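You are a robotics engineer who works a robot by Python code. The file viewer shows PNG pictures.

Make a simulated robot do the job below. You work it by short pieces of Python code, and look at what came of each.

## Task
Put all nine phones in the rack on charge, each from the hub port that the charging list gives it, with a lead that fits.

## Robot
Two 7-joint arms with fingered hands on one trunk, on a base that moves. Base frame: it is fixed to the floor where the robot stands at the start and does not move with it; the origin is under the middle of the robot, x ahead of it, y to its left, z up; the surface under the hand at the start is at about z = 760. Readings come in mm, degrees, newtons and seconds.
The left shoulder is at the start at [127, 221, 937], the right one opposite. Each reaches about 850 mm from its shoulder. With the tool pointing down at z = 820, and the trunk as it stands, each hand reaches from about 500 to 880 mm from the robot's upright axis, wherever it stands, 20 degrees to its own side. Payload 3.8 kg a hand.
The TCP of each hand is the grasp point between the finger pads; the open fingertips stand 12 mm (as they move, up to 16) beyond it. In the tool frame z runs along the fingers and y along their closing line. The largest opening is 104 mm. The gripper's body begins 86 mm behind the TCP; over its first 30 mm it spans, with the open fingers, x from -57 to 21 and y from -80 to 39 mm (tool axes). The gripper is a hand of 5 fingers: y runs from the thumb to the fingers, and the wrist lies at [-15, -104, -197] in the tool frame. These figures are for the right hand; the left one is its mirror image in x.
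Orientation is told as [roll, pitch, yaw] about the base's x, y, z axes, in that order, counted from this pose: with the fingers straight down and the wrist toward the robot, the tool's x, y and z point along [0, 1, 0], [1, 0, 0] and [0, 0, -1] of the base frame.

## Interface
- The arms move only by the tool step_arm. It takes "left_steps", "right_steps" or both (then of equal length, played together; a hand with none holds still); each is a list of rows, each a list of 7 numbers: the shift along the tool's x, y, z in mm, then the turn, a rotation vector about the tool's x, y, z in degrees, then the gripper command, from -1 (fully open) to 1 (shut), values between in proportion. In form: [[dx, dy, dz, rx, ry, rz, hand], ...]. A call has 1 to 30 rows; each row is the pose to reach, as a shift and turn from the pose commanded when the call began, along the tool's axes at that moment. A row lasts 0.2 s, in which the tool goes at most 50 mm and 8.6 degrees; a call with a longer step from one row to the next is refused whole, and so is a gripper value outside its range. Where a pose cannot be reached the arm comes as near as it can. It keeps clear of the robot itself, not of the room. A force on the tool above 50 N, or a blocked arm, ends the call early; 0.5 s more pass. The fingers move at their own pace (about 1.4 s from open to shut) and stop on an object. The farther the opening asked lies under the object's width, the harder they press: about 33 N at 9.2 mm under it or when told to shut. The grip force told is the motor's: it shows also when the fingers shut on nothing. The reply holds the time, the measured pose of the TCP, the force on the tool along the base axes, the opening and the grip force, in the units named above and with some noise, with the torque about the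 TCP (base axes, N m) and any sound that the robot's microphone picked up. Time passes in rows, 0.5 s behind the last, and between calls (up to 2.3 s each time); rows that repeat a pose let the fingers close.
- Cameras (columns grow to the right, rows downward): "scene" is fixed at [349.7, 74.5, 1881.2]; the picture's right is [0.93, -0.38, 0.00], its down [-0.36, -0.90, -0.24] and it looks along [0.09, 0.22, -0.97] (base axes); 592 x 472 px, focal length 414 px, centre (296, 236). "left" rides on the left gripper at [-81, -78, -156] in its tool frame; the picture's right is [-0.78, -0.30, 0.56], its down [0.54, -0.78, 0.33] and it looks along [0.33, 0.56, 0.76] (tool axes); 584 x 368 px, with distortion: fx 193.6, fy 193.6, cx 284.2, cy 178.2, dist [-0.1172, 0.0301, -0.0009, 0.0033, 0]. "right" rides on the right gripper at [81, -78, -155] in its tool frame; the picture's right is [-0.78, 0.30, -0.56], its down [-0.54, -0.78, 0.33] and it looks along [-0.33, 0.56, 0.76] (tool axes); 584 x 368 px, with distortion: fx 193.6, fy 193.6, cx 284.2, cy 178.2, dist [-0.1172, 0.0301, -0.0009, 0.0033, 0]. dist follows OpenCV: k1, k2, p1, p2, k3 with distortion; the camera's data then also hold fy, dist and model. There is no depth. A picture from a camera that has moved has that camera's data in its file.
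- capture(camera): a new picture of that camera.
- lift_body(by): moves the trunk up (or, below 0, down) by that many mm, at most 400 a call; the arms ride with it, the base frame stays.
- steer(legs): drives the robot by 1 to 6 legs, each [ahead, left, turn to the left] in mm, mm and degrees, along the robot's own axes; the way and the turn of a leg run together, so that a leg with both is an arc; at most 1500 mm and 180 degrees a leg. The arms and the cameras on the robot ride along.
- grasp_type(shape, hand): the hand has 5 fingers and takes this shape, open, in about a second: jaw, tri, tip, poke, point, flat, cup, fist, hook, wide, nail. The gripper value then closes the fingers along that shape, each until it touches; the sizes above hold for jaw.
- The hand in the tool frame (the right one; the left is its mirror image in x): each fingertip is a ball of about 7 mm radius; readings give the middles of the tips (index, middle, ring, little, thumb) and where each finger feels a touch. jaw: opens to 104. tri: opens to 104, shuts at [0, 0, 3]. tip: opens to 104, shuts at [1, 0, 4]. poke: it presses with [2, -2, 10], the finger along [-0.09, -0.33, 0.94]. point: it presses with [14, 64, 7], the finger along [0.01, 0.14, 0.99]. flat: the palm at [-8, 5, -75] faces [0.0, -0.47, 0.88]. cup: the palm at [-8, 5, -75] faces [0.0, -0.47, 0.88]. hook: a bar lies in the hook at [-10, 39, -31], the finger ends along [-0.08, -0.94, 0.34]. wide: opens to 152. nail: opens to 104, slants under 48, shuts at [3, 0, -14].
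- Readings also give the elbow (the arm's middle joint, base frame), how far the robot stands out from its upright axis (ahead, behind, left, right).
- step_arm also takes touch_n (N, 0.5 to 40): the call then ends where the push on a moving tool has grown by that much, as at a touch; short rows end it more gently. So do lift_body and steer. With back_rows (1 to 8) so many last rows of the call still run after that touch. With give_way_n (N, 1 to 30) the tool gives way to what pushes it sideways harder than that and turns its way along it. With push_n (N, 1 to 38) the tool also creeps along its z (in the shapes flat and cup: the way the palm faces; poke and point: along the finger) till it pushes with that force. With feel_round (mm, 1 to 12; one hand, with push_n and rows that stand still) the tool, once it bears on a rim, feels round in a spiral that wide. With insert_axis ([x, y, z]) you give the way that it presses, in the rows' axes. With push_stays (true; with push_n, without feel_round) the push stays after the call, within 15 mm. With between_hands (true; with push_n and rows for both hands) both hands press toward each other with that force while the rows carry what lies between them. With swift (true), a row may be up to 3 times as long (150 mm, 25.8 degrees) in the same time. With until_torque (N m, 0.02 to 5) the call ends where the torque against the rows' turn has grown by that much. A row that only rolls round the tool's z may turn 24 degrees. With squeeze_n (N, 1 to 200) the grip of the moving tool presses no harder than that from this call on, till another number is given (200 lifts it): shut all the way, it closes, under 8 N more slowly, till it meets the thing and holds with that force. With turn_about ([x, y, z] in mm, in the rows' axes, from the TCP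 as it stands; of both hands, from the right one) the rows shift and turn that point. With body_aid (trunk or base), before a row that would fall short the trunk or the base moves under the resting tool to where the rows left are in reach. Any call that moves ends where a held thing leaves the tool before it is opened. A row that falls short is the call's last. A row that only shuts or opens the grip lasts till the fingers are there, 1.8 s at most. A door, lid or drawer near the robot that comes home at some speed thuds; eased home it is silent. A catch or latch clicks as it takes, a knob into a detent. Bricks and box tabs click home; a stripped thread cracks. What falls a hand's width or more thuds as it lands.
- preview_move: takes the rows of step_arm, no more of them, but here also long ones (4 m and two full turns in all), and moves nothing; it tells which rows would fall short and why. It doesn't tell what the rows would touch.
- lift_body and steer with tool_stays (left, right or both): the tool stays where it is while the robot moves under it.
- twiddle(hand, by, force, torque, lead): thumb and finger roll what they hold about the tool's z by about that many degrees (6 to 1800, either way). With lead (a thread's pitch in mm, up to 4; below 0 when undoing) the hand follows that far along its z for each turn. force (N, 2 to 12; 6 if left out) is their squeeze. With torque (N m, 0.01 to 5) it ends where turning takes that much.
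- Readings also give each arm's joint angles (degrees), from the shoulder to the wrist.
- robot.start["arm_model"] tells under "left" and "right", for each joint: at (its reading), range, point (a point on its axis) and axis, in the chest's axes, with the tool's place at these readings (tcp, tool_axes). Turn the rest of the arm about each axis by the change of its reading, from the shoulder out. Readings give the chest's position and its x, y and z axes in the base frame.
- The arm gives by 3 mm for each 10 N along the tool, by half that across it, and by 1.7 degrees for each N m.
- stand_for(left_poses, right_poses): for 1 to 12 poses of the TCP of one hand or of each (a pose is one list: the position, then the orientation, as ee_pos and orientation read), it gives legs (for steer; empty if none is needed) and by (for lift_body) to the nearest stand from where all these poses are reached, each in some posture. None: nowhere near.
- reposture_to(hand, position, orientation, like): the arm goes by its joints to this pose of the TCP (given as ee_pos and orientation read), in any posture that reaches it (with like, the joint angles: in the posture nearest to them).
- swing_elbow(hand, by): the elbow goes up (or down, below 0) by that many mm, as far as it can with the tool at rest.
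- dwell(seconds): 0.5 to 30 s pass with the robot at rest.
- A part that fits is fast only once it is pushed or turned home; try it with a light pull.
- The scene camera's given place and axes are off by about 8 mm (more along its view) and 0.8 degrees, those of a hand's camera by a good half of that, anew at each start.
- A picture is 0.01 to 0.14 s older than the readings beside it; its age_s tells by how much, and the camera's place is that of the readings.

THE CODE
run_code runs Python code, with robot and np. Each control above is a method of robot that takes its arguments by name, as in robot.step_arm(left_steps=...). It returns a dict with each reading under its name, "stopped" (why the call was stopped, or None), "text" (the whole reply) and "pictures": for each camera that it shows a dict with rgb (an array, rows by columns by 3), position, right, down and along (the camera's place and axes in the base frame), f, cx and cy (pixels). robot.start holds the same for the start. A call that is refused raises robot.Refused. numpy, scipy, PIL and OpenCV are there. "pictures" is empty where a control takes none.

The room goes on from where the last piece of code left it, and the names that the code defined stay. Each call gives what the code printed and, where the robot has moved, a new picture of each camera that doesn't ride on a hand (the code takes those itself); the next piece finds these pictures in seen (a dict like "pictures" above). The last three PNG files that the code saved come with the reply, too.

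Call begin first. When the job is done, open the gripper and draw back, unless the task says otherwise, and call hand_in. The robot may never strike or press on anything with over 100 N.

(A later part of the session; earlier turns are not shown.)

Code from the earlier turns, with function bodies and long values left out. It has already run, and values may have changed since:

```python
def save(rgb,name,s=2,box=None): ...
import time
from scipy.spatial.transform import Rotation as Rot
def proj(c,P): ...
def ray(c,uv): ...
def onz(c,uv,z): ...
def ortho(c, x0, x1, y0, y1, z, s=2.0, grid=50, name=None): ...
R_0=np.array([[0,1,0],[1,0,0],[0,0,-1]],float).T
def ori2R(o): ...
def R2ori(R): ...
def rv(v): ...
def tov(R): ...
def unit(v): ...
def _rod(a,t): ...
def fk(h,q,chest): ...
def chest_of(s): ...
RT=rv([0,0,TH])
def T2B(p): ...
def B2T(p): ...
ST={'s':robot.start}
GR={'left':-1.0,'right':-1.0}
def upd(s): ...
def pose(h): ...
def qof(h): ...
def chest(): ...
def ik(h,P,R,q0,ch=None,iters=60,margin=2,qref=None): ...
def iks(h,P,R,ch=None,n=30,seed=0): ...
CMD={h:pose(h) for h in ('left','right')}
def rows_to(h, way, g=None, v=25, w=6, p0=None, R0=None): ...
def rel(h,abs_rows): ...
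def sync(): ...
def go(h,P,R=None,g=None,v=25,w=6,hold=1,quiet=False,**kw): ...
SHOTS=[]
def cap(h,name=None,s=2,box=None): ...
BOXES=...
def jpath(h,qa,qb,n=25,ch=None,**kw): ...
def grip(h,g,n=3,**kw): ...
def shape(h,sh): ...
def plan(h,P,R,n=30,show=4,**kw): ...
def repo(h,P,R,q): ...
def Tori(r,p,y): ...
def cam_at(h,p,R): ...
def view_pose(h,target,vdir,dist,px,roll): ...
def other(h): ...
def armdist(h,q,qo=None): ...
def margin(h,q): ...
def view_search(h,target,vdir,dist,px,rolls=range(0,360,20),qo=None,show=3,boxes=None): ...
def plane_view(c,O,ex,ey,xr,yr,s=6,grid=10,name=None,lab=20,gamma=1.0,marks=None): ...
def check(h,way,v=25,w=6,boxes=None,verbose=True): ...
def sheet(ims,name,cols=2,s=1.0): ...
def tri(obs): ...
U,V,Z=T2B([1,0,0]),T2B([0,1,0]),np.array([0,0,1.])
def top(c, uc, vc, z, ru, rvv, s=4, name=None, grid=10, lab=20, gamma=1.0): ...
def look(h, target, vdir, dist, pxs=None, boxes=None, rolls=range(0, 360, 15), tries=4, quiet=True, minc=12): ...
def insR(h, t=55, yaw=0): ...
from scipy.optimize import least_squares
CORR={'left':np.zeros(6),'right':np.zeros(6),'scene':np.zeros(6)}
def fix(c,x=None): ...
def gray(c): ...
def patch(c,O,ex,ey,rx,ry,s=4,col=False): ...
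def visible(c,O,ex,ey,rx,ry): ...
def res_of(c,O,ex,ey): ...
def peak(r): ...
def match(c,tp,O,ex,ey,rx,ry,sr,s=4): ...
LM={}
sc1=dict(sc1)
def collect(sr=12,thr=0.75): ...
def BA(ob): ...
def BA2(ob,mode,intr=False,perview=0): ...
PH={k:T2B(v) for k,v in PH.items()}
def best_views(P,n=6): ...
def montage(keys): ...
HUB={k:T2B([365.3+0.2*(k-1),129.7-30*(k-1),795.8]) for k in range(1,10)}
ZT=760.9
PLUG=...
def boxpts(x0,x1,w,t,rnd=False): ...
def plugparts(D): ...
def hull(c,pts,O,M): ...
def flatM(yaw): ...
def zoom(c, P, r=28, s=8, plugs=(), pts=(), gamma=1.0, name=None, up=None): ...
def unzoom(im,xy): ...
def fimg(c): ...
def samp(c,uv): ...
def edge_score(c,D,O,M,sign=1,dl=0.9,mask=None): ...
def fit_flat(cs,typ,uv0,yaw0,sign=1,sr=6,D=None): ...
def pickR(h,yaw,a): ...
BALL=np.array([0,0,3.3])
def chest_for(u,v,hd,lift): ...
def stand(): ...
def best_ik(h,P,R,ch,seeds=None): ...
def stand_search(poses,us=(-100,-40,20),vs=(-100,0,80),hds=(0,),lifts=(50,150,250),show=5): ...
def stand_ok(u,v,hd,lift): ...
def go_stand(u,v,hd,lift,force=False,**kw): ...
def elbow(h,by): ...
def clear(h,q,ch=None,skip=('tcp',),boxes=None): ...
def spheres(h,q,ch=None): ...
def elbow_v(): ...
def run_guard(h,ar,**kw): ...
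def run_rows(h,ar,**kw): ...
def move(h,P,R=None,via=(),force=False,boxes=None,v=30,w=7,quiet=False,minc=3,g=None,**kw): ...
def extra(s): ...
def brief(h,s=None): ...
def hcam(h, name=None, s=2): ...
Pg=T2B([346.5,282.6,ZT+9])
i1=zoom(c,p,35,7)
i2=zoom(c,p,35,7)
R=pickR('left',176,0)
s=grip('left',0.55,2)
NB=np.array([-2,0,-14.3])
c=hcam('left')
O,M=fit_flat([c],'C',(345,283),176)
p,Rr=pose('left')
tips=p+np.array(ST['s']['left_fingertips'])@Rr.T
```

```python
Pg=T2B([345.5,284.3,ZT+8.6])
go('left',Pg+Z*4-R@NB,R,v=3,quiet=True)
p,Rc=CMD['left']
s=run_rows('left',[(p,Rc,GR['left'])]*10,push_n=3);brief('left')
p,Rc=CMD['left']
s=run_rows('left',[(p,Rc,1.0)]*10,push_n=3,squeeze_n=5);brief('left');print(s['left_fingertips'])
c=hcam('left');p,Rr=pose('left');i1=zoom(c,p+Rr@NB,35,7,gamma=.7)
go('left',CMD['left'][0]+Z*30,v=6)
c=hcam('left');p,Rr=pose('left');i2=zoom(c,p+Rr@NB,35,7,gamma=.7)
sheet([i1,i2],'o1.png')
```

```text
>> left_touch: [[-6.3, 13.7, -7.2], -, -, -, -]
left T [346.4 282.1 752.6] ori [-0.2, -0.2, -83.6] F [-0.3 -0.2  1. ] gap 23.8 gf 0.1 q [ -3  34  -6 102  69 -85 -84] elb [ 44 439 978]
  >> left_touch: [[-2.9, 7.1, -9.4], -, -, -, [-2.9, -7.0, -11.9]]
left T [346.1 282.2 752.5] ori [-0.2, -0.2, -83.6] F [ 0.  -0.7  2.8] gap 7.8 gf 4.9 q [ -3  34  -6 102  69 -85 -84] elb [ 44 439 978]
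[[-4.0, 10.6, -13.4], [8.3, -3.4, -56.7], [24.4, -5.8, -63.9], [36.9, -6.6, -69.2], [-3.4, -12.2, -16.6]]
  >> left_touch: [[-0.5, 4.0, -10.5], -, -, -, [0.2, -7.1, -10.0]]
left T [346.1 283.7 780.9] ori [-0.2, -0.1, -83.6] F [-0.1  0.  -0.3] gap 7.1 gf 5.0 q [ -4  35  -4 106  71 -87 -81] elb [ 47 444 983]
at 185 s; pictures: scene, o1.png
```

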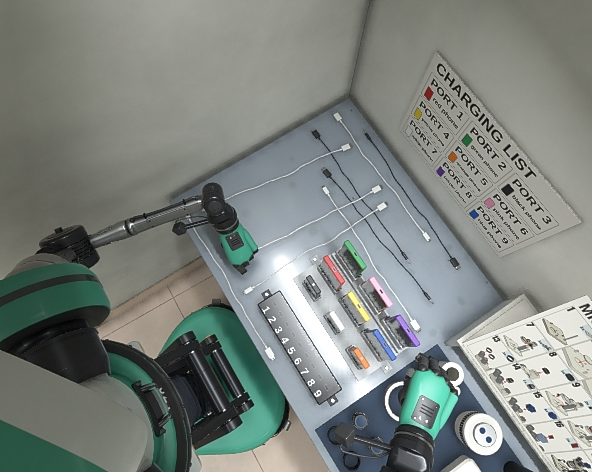

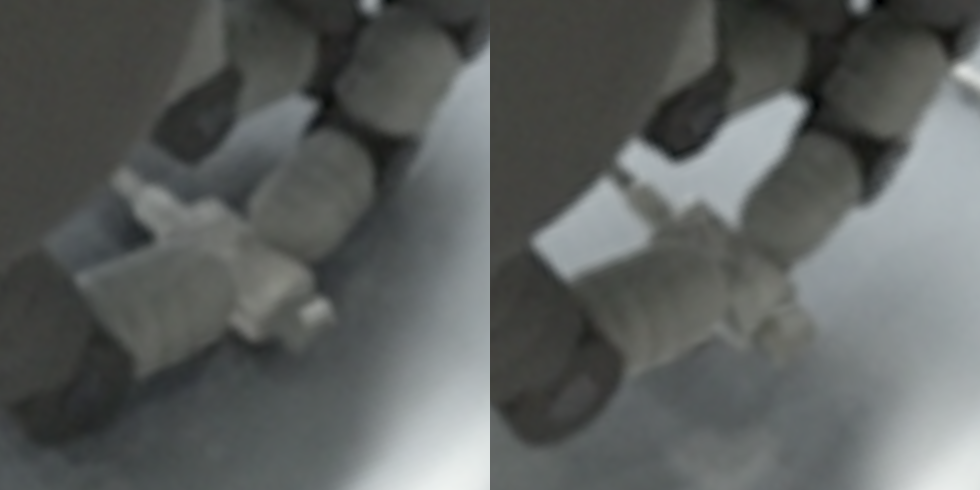

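```python
move('left',T2B([400,290,900]),Tori(0,0,-70),v=10,w=4)
c=fix(cap('right','right.png',2))
```

```text
>> left_touch: [[-0.5, 4.1, -10.3], -, -, -, [-0.9, -6.9, -9.9]]
  >> left_touch: [[-1.9, 4.7, -12.0], -, -, -, [-1.0, -6.6, -10.3]]
  >> left_touch: [[-0.6, 3.6, -11.4], -, -, -, [-1.1, -6.6, -9.5]]
  >> left_touch: [[-1.4, 4.1, -10.6], -, -, -, [-1.4, -6.8, -10.0]]
  >> left_touch: [[-0.9, 3.1, -9.8], -, -, -, [-0.5, -6.9, -10.0]]
left T [400.4 291.  898.8] ori [0.1, 0.0, -59.0] F [-0.  -0.6 -0.1] gap 7.0 gf 4.9 q [  3  35   4 117  69 -90 -50] elb [ 75 448 987]
at 190 s; pictures: scene, right.png
```

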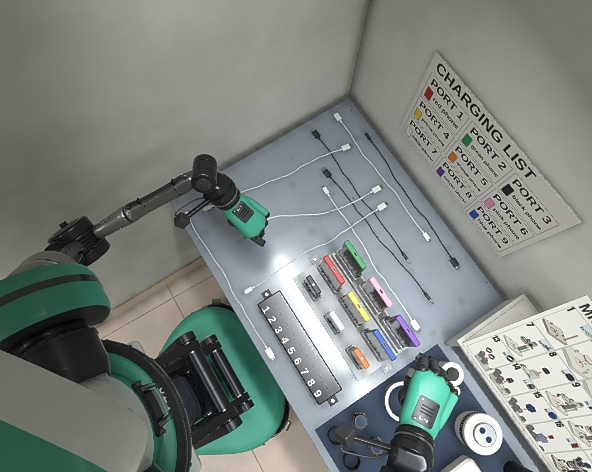

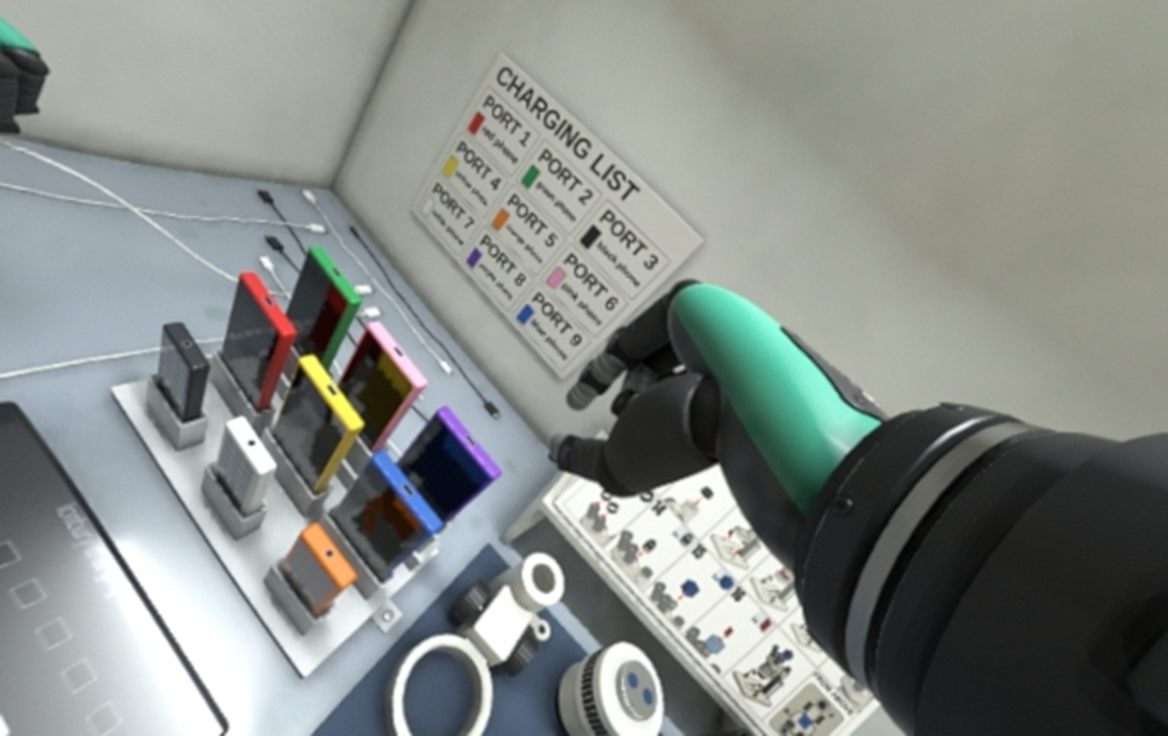

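```python
def hangR(h,phi,tilt=0):
    # held plug points up, cord leaves straight down ; phi = direction of the fingers
    z=flatM(phi)[:,0];x=-Z if h=='left' else Z
    return np.array([x,np.cross(z,x),z]).T
VERB={'touch':False}
def extra(s):
    known=('t:','left_','right_','trunk travel','robot x','stands out','chest ','left joints allow','right joints allow')
    ls=[x.replace('the force on the tool changed by as much as was asked; the commanded pose now lies on the row\'s line, as far along as the tool got','touch') for x in s['text'].split('\n') if x and not x.startswith(known)]
    if ls: print('  >>',' | '.join(ls))
def touch(h):
    t=[x for x in ST['s']['text'].split('\n') if x.startswith(h+'_touch')];return t[0] if t else None
Rh=hangR('left',-45)
move('left',T2B([520,270,1050]),Rot.from_matrix([CMD['left'][1],Rh]).mean().as_matrix(),v=12,w=4)
move('left',T2B([500,250,1260]),Rh,v=12,w=4)
upd(robot.dwell(seconds=2));print(touch('left'))
c=fix(cap('right','right.png',2))
```

```text
left T [ 519.7  270.  1051.9] ori [-44.9, -25.4, -1.9] F [-0.  -0.2 -0.4] gap 6.5 gf 5.2 q [ 15  17  19 109  76 -76  -7] elb [131 374 962]
  NOT MOVED
  check 18 rows ikerr 8.0 margin 0 (49, 'wrist-lwall') arm 356 q [ 19.  -3.  10. 144.  19. -71.  78.] | left hand would fall short: row 18 (row 18: joint 4 at its end (1 is at the shoulder); short by 12.0 mm and 4.0 degrees; the last pose is in reach with the trunk moved by 50.0 mm; with body_aid the robot looks for a place from which the rows are in reach)
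left_touch: [[-0.7, 3.2, -9.5], -, -, -, [-0.8, -7.2, -8.6]]
at 197 s; pictures: scene, right.png
```

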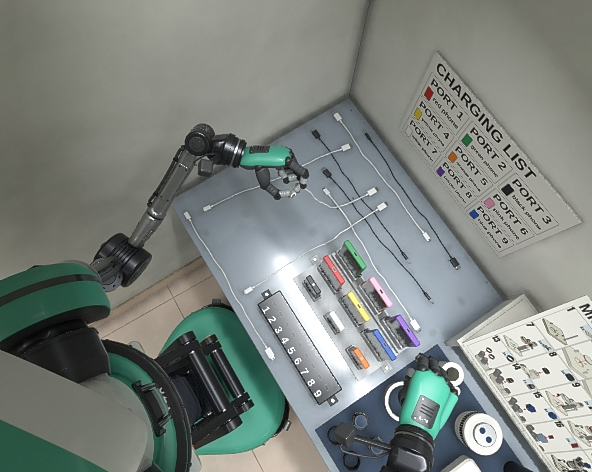

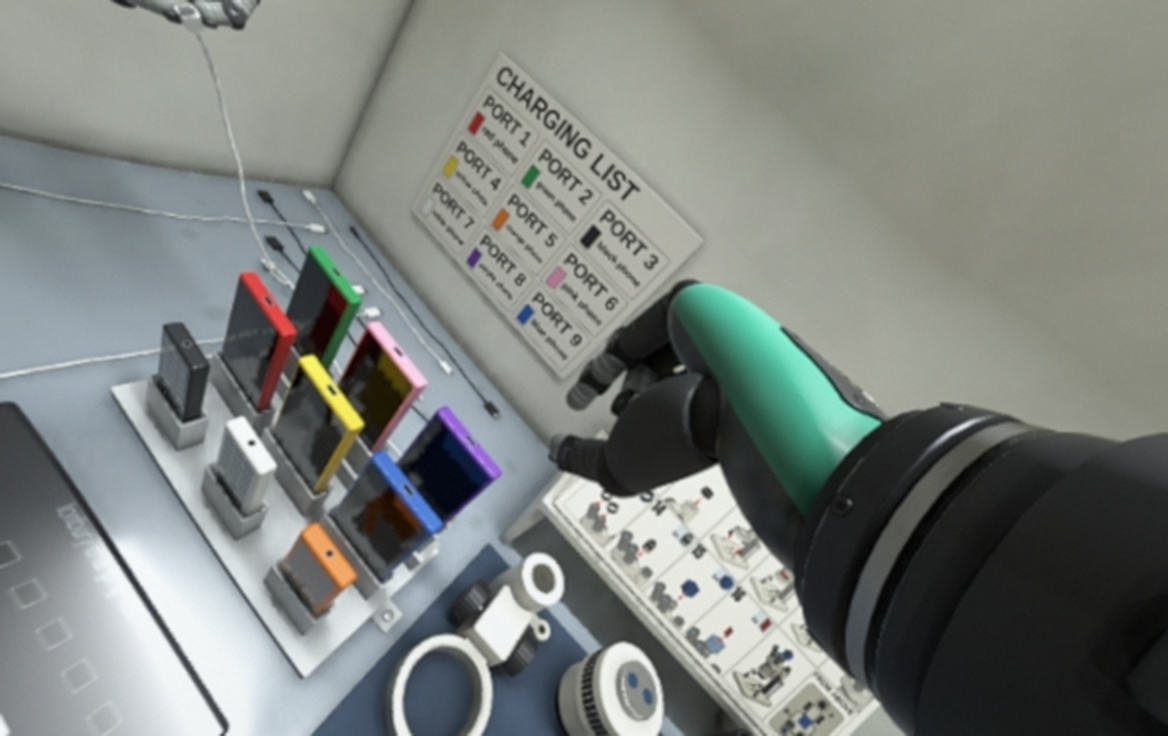

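```python
move('left',T2B([620,260,1270]),Rh,v=15,w=5)
upd(robot.dwell(seconds=1));print(touch('left'))
c=fix(cap('right','right.png',2))
c2=hcam('left');p,Rr=pose('left');zoom(c2,p+Rr@NB,35,7,gamma=.8,name='o1.png')
```

```text
left T [ 622.1  259.3 1269.7] ori [-90.0, -0.1, 55.4] F [0.1 0.5 0.4] gap 6.5 gf 5.1 q [ 33  13   2 119  19 -58  90] elb [209 346 989]
left_touch: [[-1.6, 2.9, -11.1], -, -, -, [-1.1, -6.8, -9.4]]
at 203 s; pictures: scene, right.png, o1.png
```

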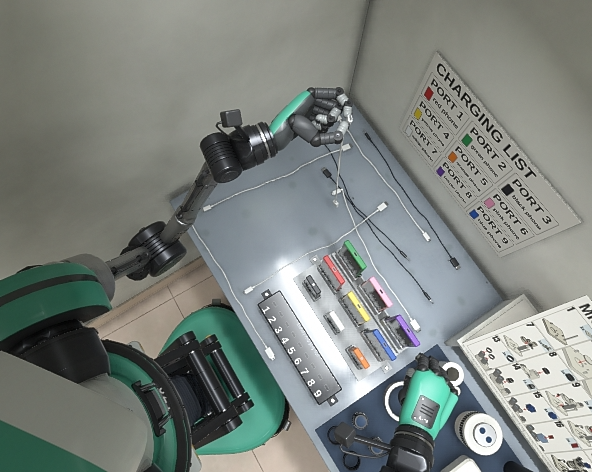

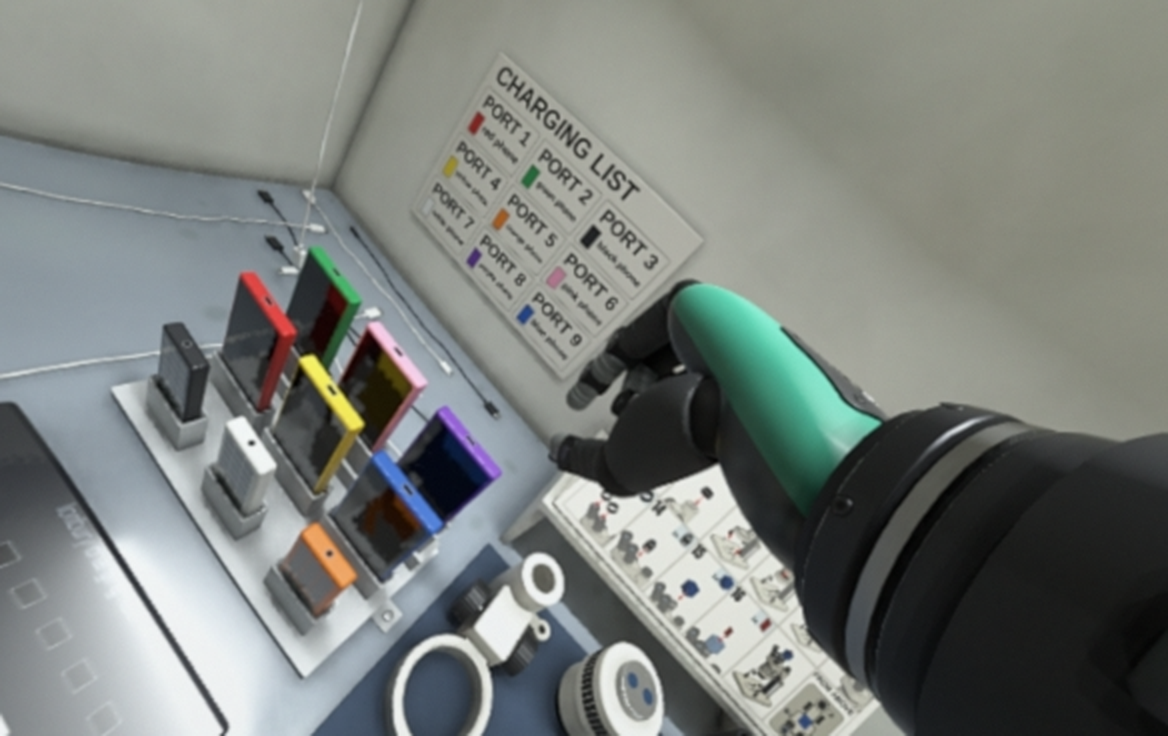

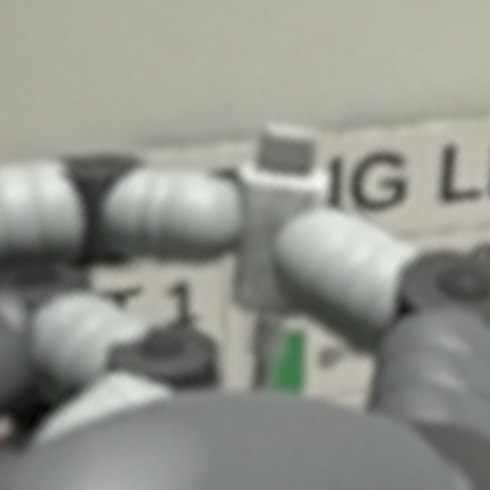

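```python
YAWH=0.38
def sideR(t,yaw=YAWH):
    # closing line along u (thumb toward the robot); t>0 leans the hand to the left (+v)
    return RT@rv([0,0,yaw])@rv([-t,0,0])@R_0
print(B2T(sideR(55).T).round(2))
def tcp_for(R,Pball): return Pball-R@BALL
ps=[('right',tcp_for(sideR(55),PH[k]+Z*14),sideR(55)) for k in ('blue','green','black')]+[('left',tcp_for(sideR(30),HUB[k]+Z*16),sideR(30)) for k in (9,1)]
t0=time.time();o=stand_search(ps,us=(-100,-30),vs=(-60,30,120),hds=(0,-20),lifts=(150,250,330),show=6);print(time.time()-t0)
```

```text
[[-0.    0.57 -0.82]
 [ 1.    0.01  0.  ]
 [ 0.01 -0.82 -0.57]]
  stand (-30, -60, 0, 330) 0 [([63, -12, -93, 44, 9, -97, 46], (6, 'h3-row3'))]
  stand (-100, 120, -20, 250) -4 [([75, -16, -90, 36, 10, -76, 29], (6, 'h3-row3'))]
  stand (-30, 30, -20, 250) -4 [([73, -16, -93, 55, 10, -94, 36], (6, 'h3-row3'))]
  stand (-30, 120, 0, 150) -5 [([42, 6, -33, 105, -40, -107, -11], (6, 'h3-row3')), ([92, -10, -83, 56, 17, -111, 31], (22, 'h3-row3')), ([125, -17, -130, 84, 81, -97, 73], (4, 'h3-row2'))]
  stand (-30, 120, 0, 250) -7 [([51, 24, -64, 92, -11, -105, 24], (6, 'h3-row3')), ([77, -19, -88, 34, 13, -96, 36], (22, 'h3-row3'))]
  stand (-100, -60, 0, 250) -8 [([75, -20, -88, 26, 11, -89, 36], (6, 'h3-row3'))]
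9.176595211029053
at 203 s; pictures: none, as the robot has not moved
```

```python
move('left',T2B([600,290,1360]),hangR('left',-25),v=15,w=5)
go_stand(-80,20,0,250)
move('left',T2B([450,270,1360]),hangR('left',0),v=15,w=5);print(touch('left'))
grip('right',0.4,2)
def QR(h,t=25,yaw=0): return sideR(t if h=='left' else -t,yaw)
move('right',T2B([440,170,990]),QR('right',25,10),via=[(T2B([430,-50,1050]),QR('right',10,10))])
upd(robot.dwell(seconds=2))
c=hcam('right','right.png')
```

```text
left T [ 600.5  290.  1357.3] ori [-90.0, -0.1, 75.8] F [-0.1  0.9 -0.7] gap 6.0 gf 5.2 q [ 47  12  -5 122  -8 -78 104] elb [ 264  336 1043]
  stand now [-80.9  21.    0.1 250. ] [592.0, 387.0, 338.0, 566.0] [-90.2, 4.6, 1229.2]
left T [ 450.2  270.7 1359.4] ori [-89.9, 0.0, 100.2] F [-0.1 -0.2 -0.2] gap 5.9 gf 5.0 q [ 51  14 -20 127 -37 -98 114] elb [ 178  300 1048]
left_touch: [[-2.0, 3.1, -10.7], -, -, -, [-2.2, -6.5, -8.3]]
right T [438.5 167.8 990.5] ori [25.0, 0.1, 20.7] F [-0.3  0.4 -0.2] gap 28.5 gf 0.1 q [ 55   6 -55  90  31 -72  59] elb [ 190 -208 1053]
at 218 s; pictures: scene, right.png
```

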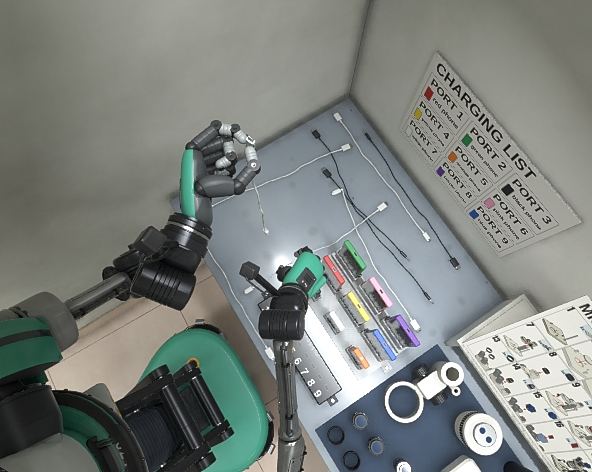

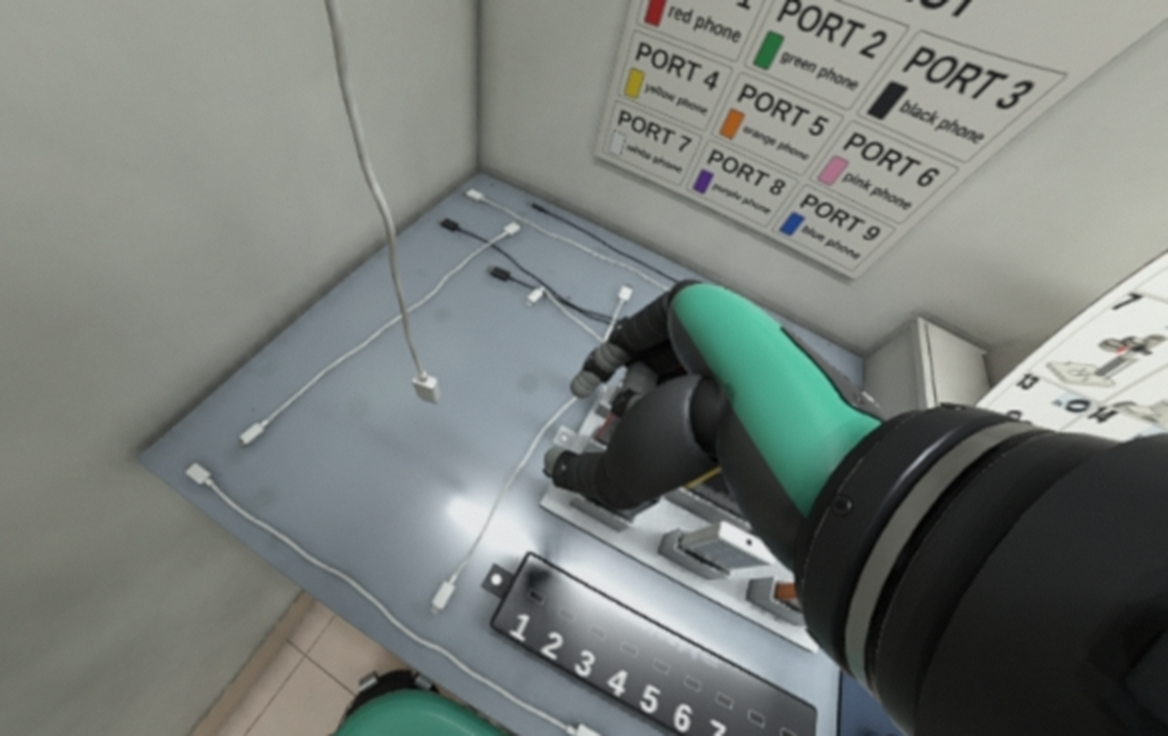

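```python
def scn(): 
    c=dict(seen['scene']);c['hand']='scene';return fix(c)
for it,sr in enumerate((25,5)):
    c=fix(sc1);ob_=[]
    for k,L in LM.items():
        P,sc_=match(c,L['tp'],L['P'],L['ex'],L['ey'],L['rx'],L['ry'],sr if k[0]=='w' else min(sr,14),L.get('s',4))
        if sc_>0.7: ob_.append((L['P'],proj(c,P)[0]))
    for k,px in dict(green=(542,177),red=(457,238),pink=(645,327),yellow=(557,385),purple=(754,482),blue=(658,539),black=(374,298),orange=(567,594)).items():
        ob_.append((PH[k],np.array([220+(px[0]+.5)/4-.5,210+(px[1]+.5)/4-.5])))
    X=np.array([o[0] for o in ob_]);uv=np.array([o[1] for o in ob_])
    r=least_squares(lambda x:np.r_[(proj(fix(sc1,x),X)-uv).ravel(),x*[.02,.02,.02,.2,.2,.2]],CORR['scene'],loss='soft_l1',f_scale=.4);CORR['scene']=r.x
    print(len(X),r.x.round(2),np.median(np.abs(r.fun)).round(2))
c=fix(SHOTS[-1])
Pp,e=tri([(c,(213,194)),(scn(),(265,230))]);print(B2T(Pp),e)
def with_cord(Pp,r=12):
    b=dict(BOXES);t=B2T(Pp);b['cord']=(t-[r,r,25],t+[r,r,420]);return b
bx=with_cord(Pp)
ca=look('right',Pp,T2B([1,0.3,-0.35]),110,boxes=bx,quiet=False)
cb=look('right',Pp,T2B([0.3,1,-0.35]),110,boxes=bx,quiet=False)
sheet([x['rgb'] for x in (ca,cb) if x is not None],'o1.png',2,1.3)
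```

```text
22 [-11.09  -1.75  14.88   0.78   0.46  -0.5 ] 0.23
28 [-8.61  0.28 13.63  0.95  0.28 -0.4 ] 0.08
[437.46438187 276.53909028 910.98075539] [1.4, 0.8]
right T [531.3 197.  956. ] ori [-15.5, -60.1, 34.1] F [ 0.5 -0.3  0.1] gap 28.5 gf 0.1 q [ 55  -6 -86  59 -54 -60 101] elb [ 177 -141 1048]
  no view 7
at 220 s; pictures: scene, o1.png
```

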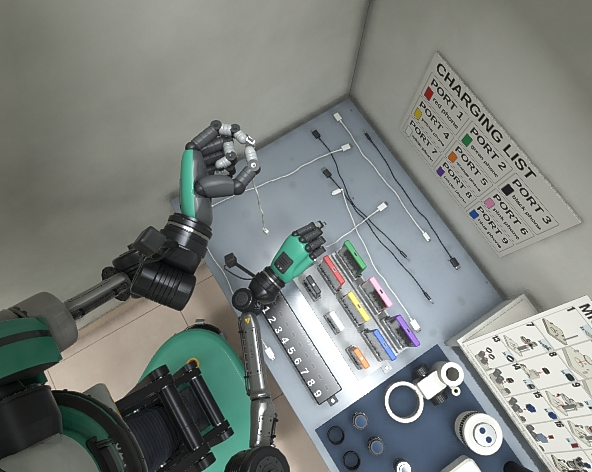

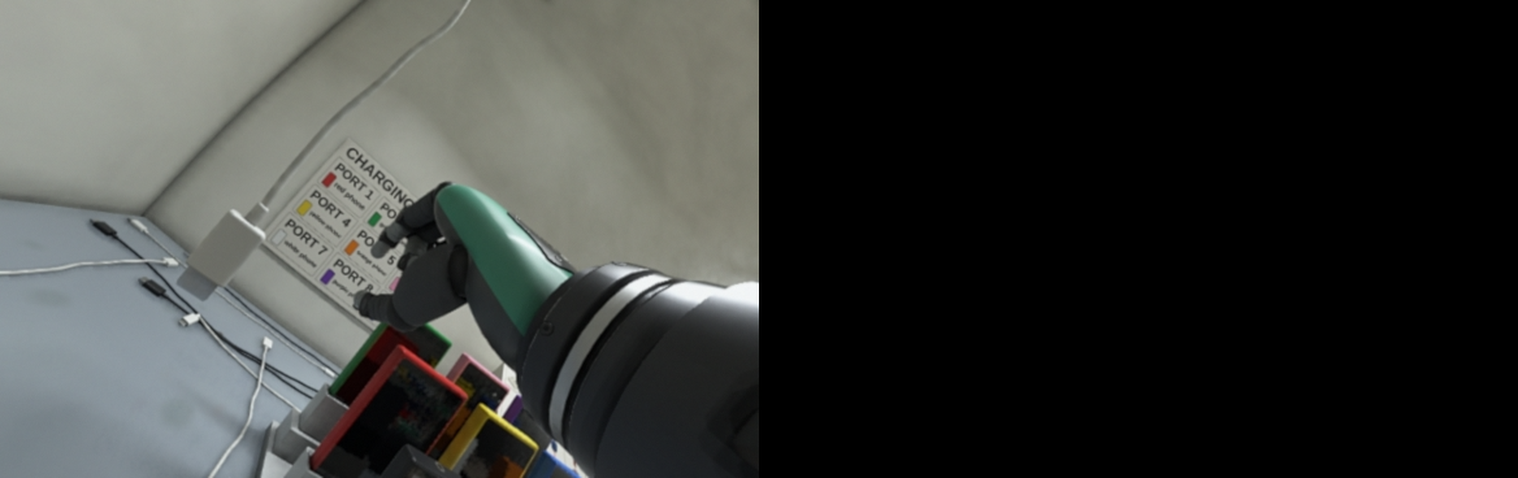

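```python
ctop=c;cs=fix(ca)
za=zoom(cs,Pp,35,10,gamma=1.0);zb=zoom(ctop,Pp,35,10)
sheet([za,zb],'o1.png')
```

```text
at 220 s; pictures: o1.png
```

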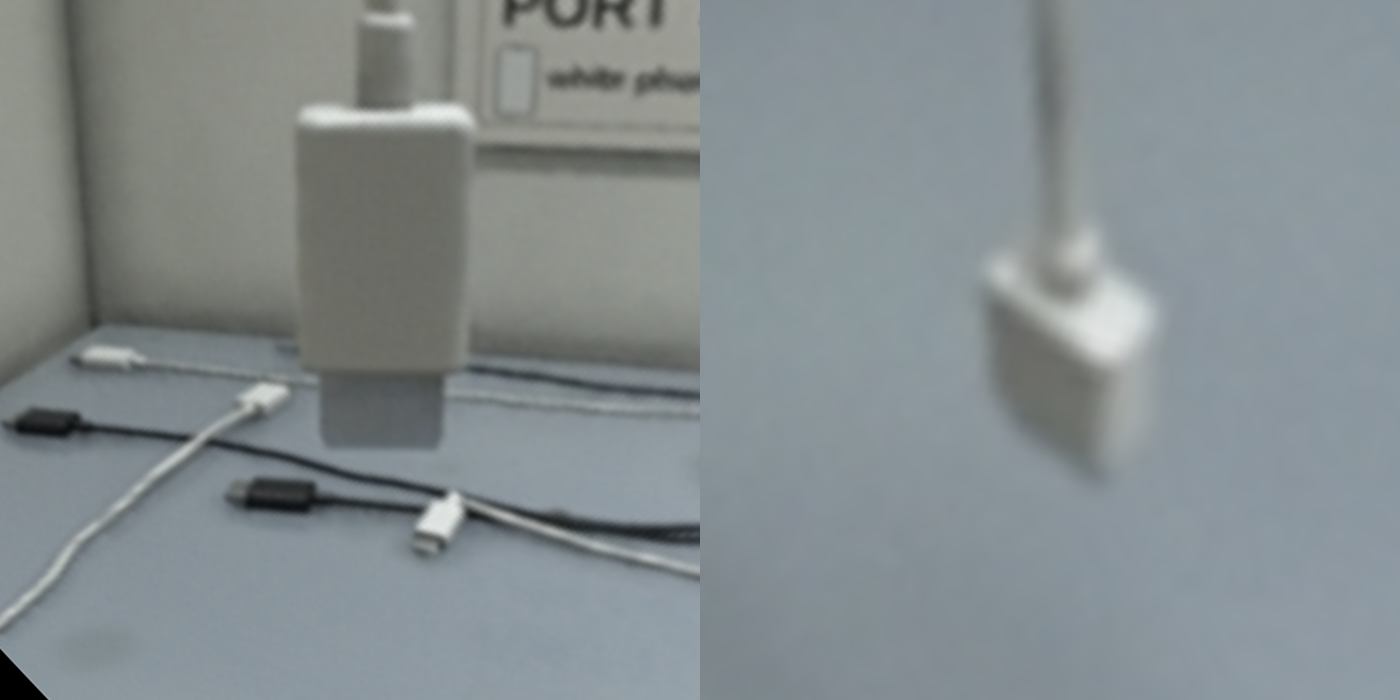

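```python
def downM(yaw): 
    # plug frame: x = axis (down), y = width, z = thickness normal (at yaw from +u)
    n=flatM(yaw)[:,0];return np.array([-Z,np.cross(n,-Z),n]).T
M0=downM(15);print(B2T(M0.T).round(2))
# y = left for this frame
obs=[(za,(298,123),lambda D:(-D[0],D[1]/2,-D[2]/2)),(za,(474,123),lambda D:(-D[0],-D[1]/2,-D[2]/2)),(za,(302,372),lambda D:(0,D[1]/2,-D[2]/2)),(za,(468,372),lambda D:(0,-D[1]/2,-D[2]/2)),
(za,(322,447),lambda D:(D[3],6,-2.25)),(za,(444,447),lambda D:(D[3],-6,-2.25)),(za,(385,102),lambda D:(-D[0],0,D[2]/2)),
(zb,(282,277),lambda D:(-D[0],D[1]/2,-D[2]/2)),(zb,(408,370),lambda D:(-D[0],-D[1]/2,-D[2]/2)),(zb,(403,480),lambda D:(0,-D[1]/2,-D[2]/2)),(zb,(461,312),lambda D:(-D[0],-D[1]/2,D[2]/2))]
def f(x):
    O=Pp+x[:3];M=M0@rv(x[3:6]);r=[]
    for im,px,fn in obs:
        c_,uv=unzoom(im,px);r.append(proj(c_,O+M@np.array(fn(x[6:])))[0]-uv)
    return np.concatenate(r)
r=least_squares(f,np.r_[np.zeros(6),24,16,8,8.5]);print(r.x.round(1),r.fun.round(1))
O=Pp+r.x[:3];M=M0@rv(r.x[3:6]);print(B2T(O),B2T(M.T).round(2))
```

```text
[[ 0.    0.   -1.  ]
 [-0.26  0.97  0.  ]
 [ 0.97  0.26  0.  ]]
[-0.7 -4.1  0.2  1.1 -3.7  0.2 23.4 15.6  8.2  8.9] [ 0.2 -0.   0.8  0.7  0.1  0.  -0.2  0.2  0.3  0.  -0.1  0.2 -0.1  1.  -1.9 -0.6 -1.5 -0.7 -0.9 -1.3 -1.4 -1.1]
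[435.985661   272.63996837 911.21083891] [[ 0.06  0.02 -1.  ]
 [-0.24  0.97  0.  ]
 [ 0.97  0.24  0.06]]
at 220 s; pictures: none, as the robot has not moved
```

```python
PLUG['A'].update(L=24.,W=16.,T=8.,sl=9.)
def graspR(h,M,t):
    d,w,n=M.T;t=np.radians(t)*(1 if h=='right' else -1)
    return np.array([-np.sin(t)*d+np.cos(t)*w,n,np.cos(t)*d+np.sin(t)*w]).T
Rg=graspR('right',M,25);Pb=O-M[:,0]*15;Pt=tcp_for(Rg,Pb)
print(R2ori(Rg))
w=M[:,1]
move('right',Pt-w*45,Rg,via=[(T2B([470,190,990]),CMD['right'][1]),(T2B([440,200,980]),Rg)],boxes=with_cord(O,8))
c1=hcam('right')
move('right',Pt-w*18,Rg,v=8,force=True)
c2=hcam('right');p,Rr=pose('right');tips=p+np.array(ST['s']['right_fingertips'])@Rr.T
sheet([zoom(c1,Pb,40,7,[(PLUG['A'],O,M)]),zoom(c2,Pb,40,7,[(PLUG['A'],O,M)],[tips[0],tips[4]])],'o1.png')
```

```text
[25.20438068 -3.6550733  24.385809  ]
right T [446.  230.2 928.1] ori [25.1, -3.6, 24.2] F [0.  0.  0.5] gap 28.5 gf 0.2 q [ 54  -1 -62  75  26 -58  59] elb [ 182 -166 1048]
right T [439.8 254.1 929.8] ori [25.1, -3.6, 24.1] F [0.1 0.5 1. ] gap 28.5 gf 0.1 q [ 60  -3 -70  72  29 -55  66] elb [ 199 -157 1074]
at 225 s; pictures: scene, o1.png
```

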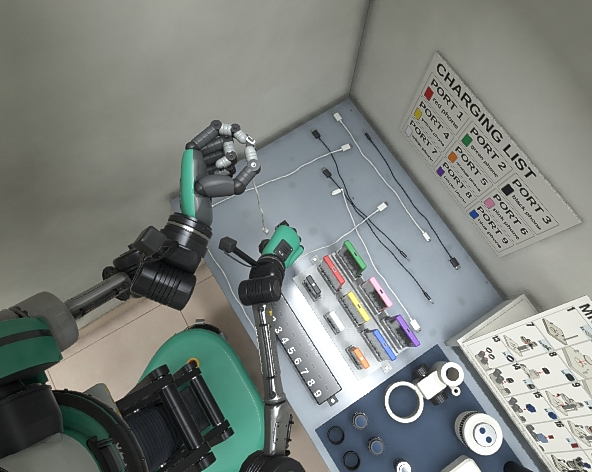

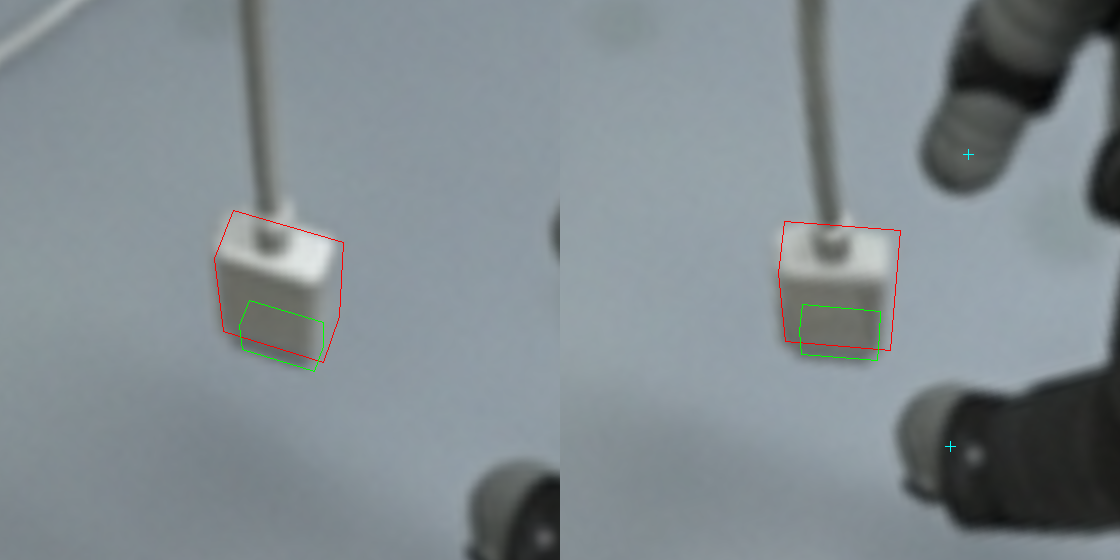

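```python
Rg=rv([0,0,2])@Rg;Pt=tcp_for(Rg,Pb+T2B([-0.5,0.3,0]))
move('right',Pt,Rg,v=5,force=True)
s=grip('right',0.7,2);s=grip('right',1.0,4,squeeze_n=8);brief('right');print(touch('right'))
s=grip('right',1.0,5,squeeze_n=30);brief('right');print(touch('right'),s['right_fingertips'])
c2=hcam('right');zoom(c2,Pb,30,8,[(PLUG['A'],O,M)],name='o1.png');print(touch('left'),s['left_finger_gap'])
```

```text
right T [435.  271.2 930.3] ori [25.3, -3.9, 26.3] F [ 0.7  0.9 -0.5] gap 28.5 gf 0.0 q [ 66  -4 -77  69  35 -51  69] elb [ 208 -154 1098]
right T [435.1 271.1 930.2] ori [25.3, -3.9, 26.3] F [-0.1  0.1 -0. ] gap 3.5 gf 8.4 q [ 66  -4 -77  69  35 -51  69] elb [ 208 -154 1098]
right_touch: [[1.1, 4.7, 4.5], -, -, -, [0.3, -4.3, 1.9]]
right T [435.  271.2 930.2] ori [25.3, -3.9, 26.3] F [0.1 0.2 0.1] gap 1.7 gf 29.9 q [ 66  -4 -77  69  35 -51  69] elb [ 208 -154 1098]
right_touch: [[0.5, 4.9, 2.6], -, -, -, [0.1, -4.0, 2.7]] [[0.7, 8.6, 3.1], [-9.9, -2.0, -57.9], [-25.2, -4.9, -65.6], [-37.2, -4.9, -70.1], [0.3, -7.5, 2.3]]
left_touch: [[-4.2, 2.5, -11.6], -, -, -, [-1.0, -7.8, -7.2]] 5.0
at 232 s; pictures: scene, o1.png
```

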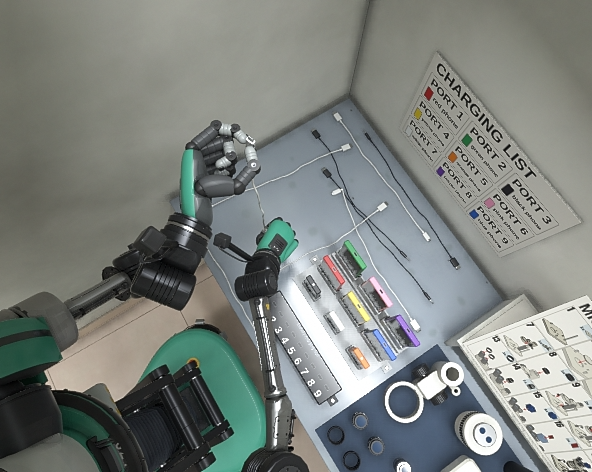

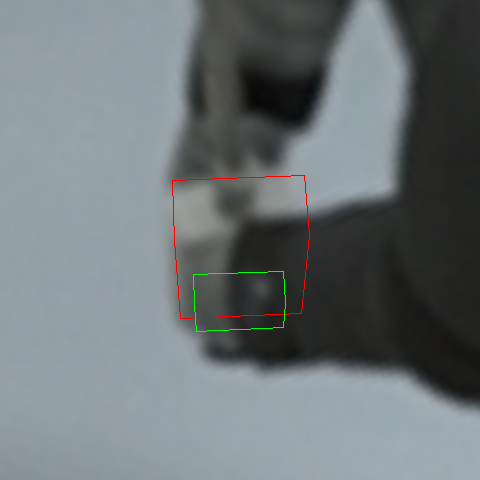

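```python
def hd(): return round(float(np.linalg.norm(pose('left')[0]-pose('right')[0])))
RL45=Tori(-45,-25,-12)
ok=move('right',T2B([410,130,1040]),Tori(0,-20,35),v=20,w=6);print(hd())
if ok: ok=move('left',T2B([540,350,1150]),RL45,v=20,w=5);print(hd(),touch('left'))
if ok: ok=move('right',T2B([470,130,1270]),insR('right',80,-30),v=20,w=6);print(hd())
if ok: ok=move('left',T2B([520,340,1010]),RL45,v=20,w=5);print(hd(),touch('left'))
c=cap('right','right.png',1.5)
```

```text
right T [ 408.5  127.3 1041.9] ori [-0.1, -20.5, 45.5] F [-0.9 -0.3 -0.6] gap 1.7 gf 30.3 q [ 79  26 -81 112  31 -61  59] elb [ 218 -302 1159]
350
  NOT MOVED
  check 21 rows ikerr 0.0 margin 12 (-33, 'wrist-lwall') arm 69 q [ 55.  50. -19.  65. 111. -66. -17.] | every row is in reach
350 left_touch: [[-4.3, 2.9, -11.3], -, -, -, [-1.5, -8.3, -6.9]]
at 234 s; pictures: scene, right.png
```

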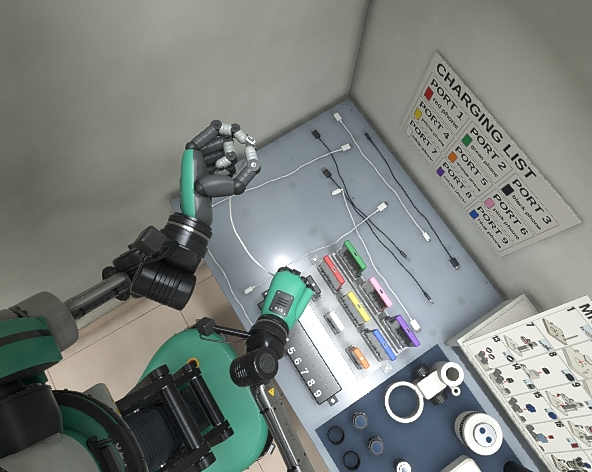

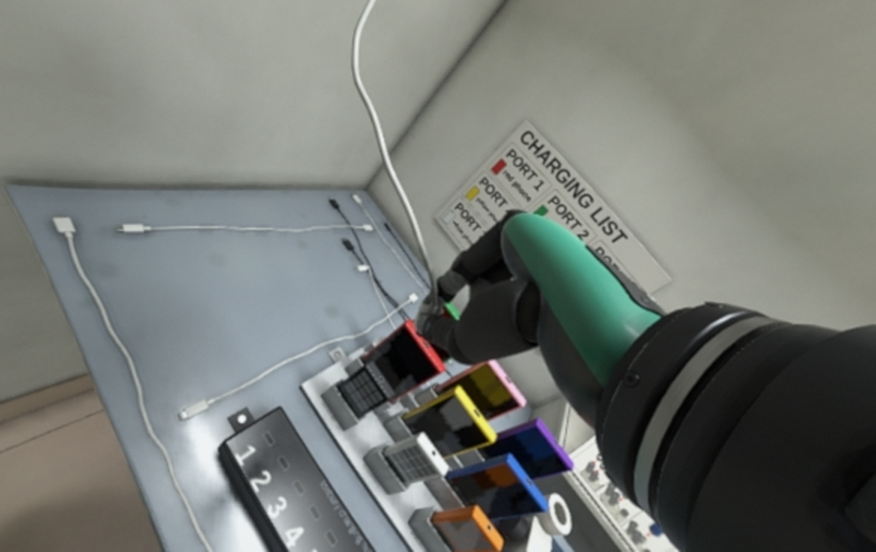

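```python
RL45=Tori(-45,-25,30)
ok=move('left',T2B([540,350,1150]),RL45,v=20,w=5);print(hd(),touch('left'))
if ok: ok=move('right',T2B([470,110,1270]),insR('right',80,-30),v=20,w=6);print(hd())
if ok: ok=move('left',T2B([500,340,1010]),RL45,v=20,w=5);print(hd(),touch('left'))
c=cap('right','right.png',1.5)
```

```text
left T [ 539.3  350.  1149.2] ori [-45.3, -25.0, 40.4] F [-0.  -0.1 -0.5] gap 5.3 gf 5.0 q [ 28  55  -6 106  44 -44  58] elb [  44  476 1084]
280 left_touch: [[-4.2, 3.1, -10.2], -, -, -, [-1.2, -7.7, -7.0]]
right T [ 473.6  110.8 1270.8] ori [-80.1, 0.1, 70.3] F [-0.3 -0.3 -0.2] gap 1.7 gf 30.3 q [116   8 -95  98  29 -81  10] elb [ 222 -210 1335]
276
left T [ 499.3  339.6 1009.8] ori [-45.3, -25.0, 40.4] F [-0.4 -0.6 -0.3] gap 4.6 gf 5.5 q [  3  40   5 110  36 -33  48] elb [ -21  428 1002]
348 left_touch: [[-2.1, 2.7, -11.1], -, -, -, [-0.5, -8.0, -6.2]]
at 246 s; pictures: scene, right.png
```

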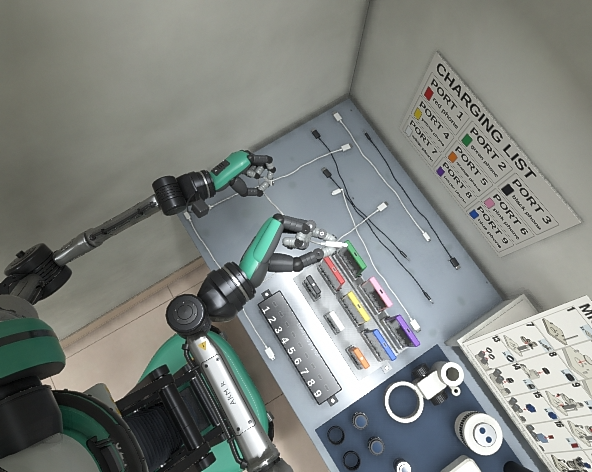

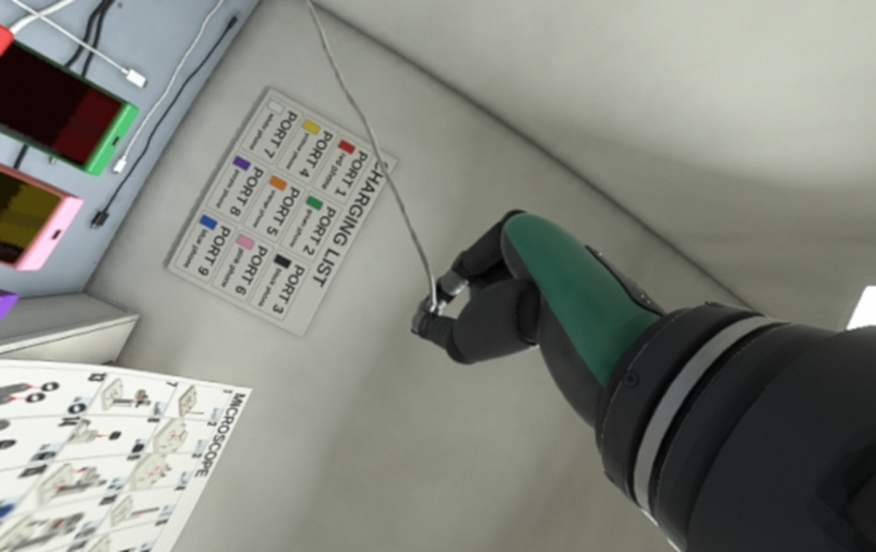

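```python
def run_guard(h,ar,**kw):
    if h!='left' or stand()[1]+514<485: return run_rows(h,ar,**kw)
    s=None
    while ar:
        if elbow_v()>448:
            s=upd(robot.swing_elbow(hand='left',by=-35.));extra(s)
            if elbow_v()>470: print('  !! elbow near wall',elbow_v());return s
        n=int(np.clip((470-elbow_v())/14,2,30))
        part,ar=ar[:n],ar[n:]
        s=run_rows(h,part,**kw)
        if s['stopped'] or np.linalg.norm(pose(h)[0]-part[-1][0])>8: print('  !! ended early');return s
    return s
move('right',T2B([520,230,1300]),v=20)
move('left',T2B([490,290,950]),Tori(-20,-15,30),v=20);print(hd(),touch('left'))
grip('left',0.3,3)
move('left',T2B([480,380,1010]),v=15)
upd(robot.dwell(seconds=2))
c=cap('left','left.png',2)
```

```text
right T [ 518.9  231.4 1296.7] ori [-79.9, 0.2, 70.6] F [-0.8  0.   0.4] gap 1.7 gf 29.6 q [113 -20 -90  57  29 -71  -2] elb [ 200  -74 1316]
left T [490.4 290.  950.2] ori [-20.5, -14.8, 40.5] F [-0.3 -0.5  1.9] gap 4.5 gf 5.1 q [ 15  30 -10 112   7 -67  55] elb [ 30 380 981]
353 left_touch: [[-2.1, 2.8, -9.4], -, -, -, [-0.2, -8.3, -7.0]]
  >> heard: thud, thud | stopped in row 6 (right hand): the held thing left the tool; the commanded pose is now the measured one
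  !! ended early
left T [485.9 332.7 979. ] ori [-20.3, -15.0, 40.4] F [-0.2  1.1 -0.2] gap 36.5 gf 0.1 q [ 15  35  -4 114  15 -68  51] elb [ 25 407 994]
at 255 s; pictures: scene, left.png
```

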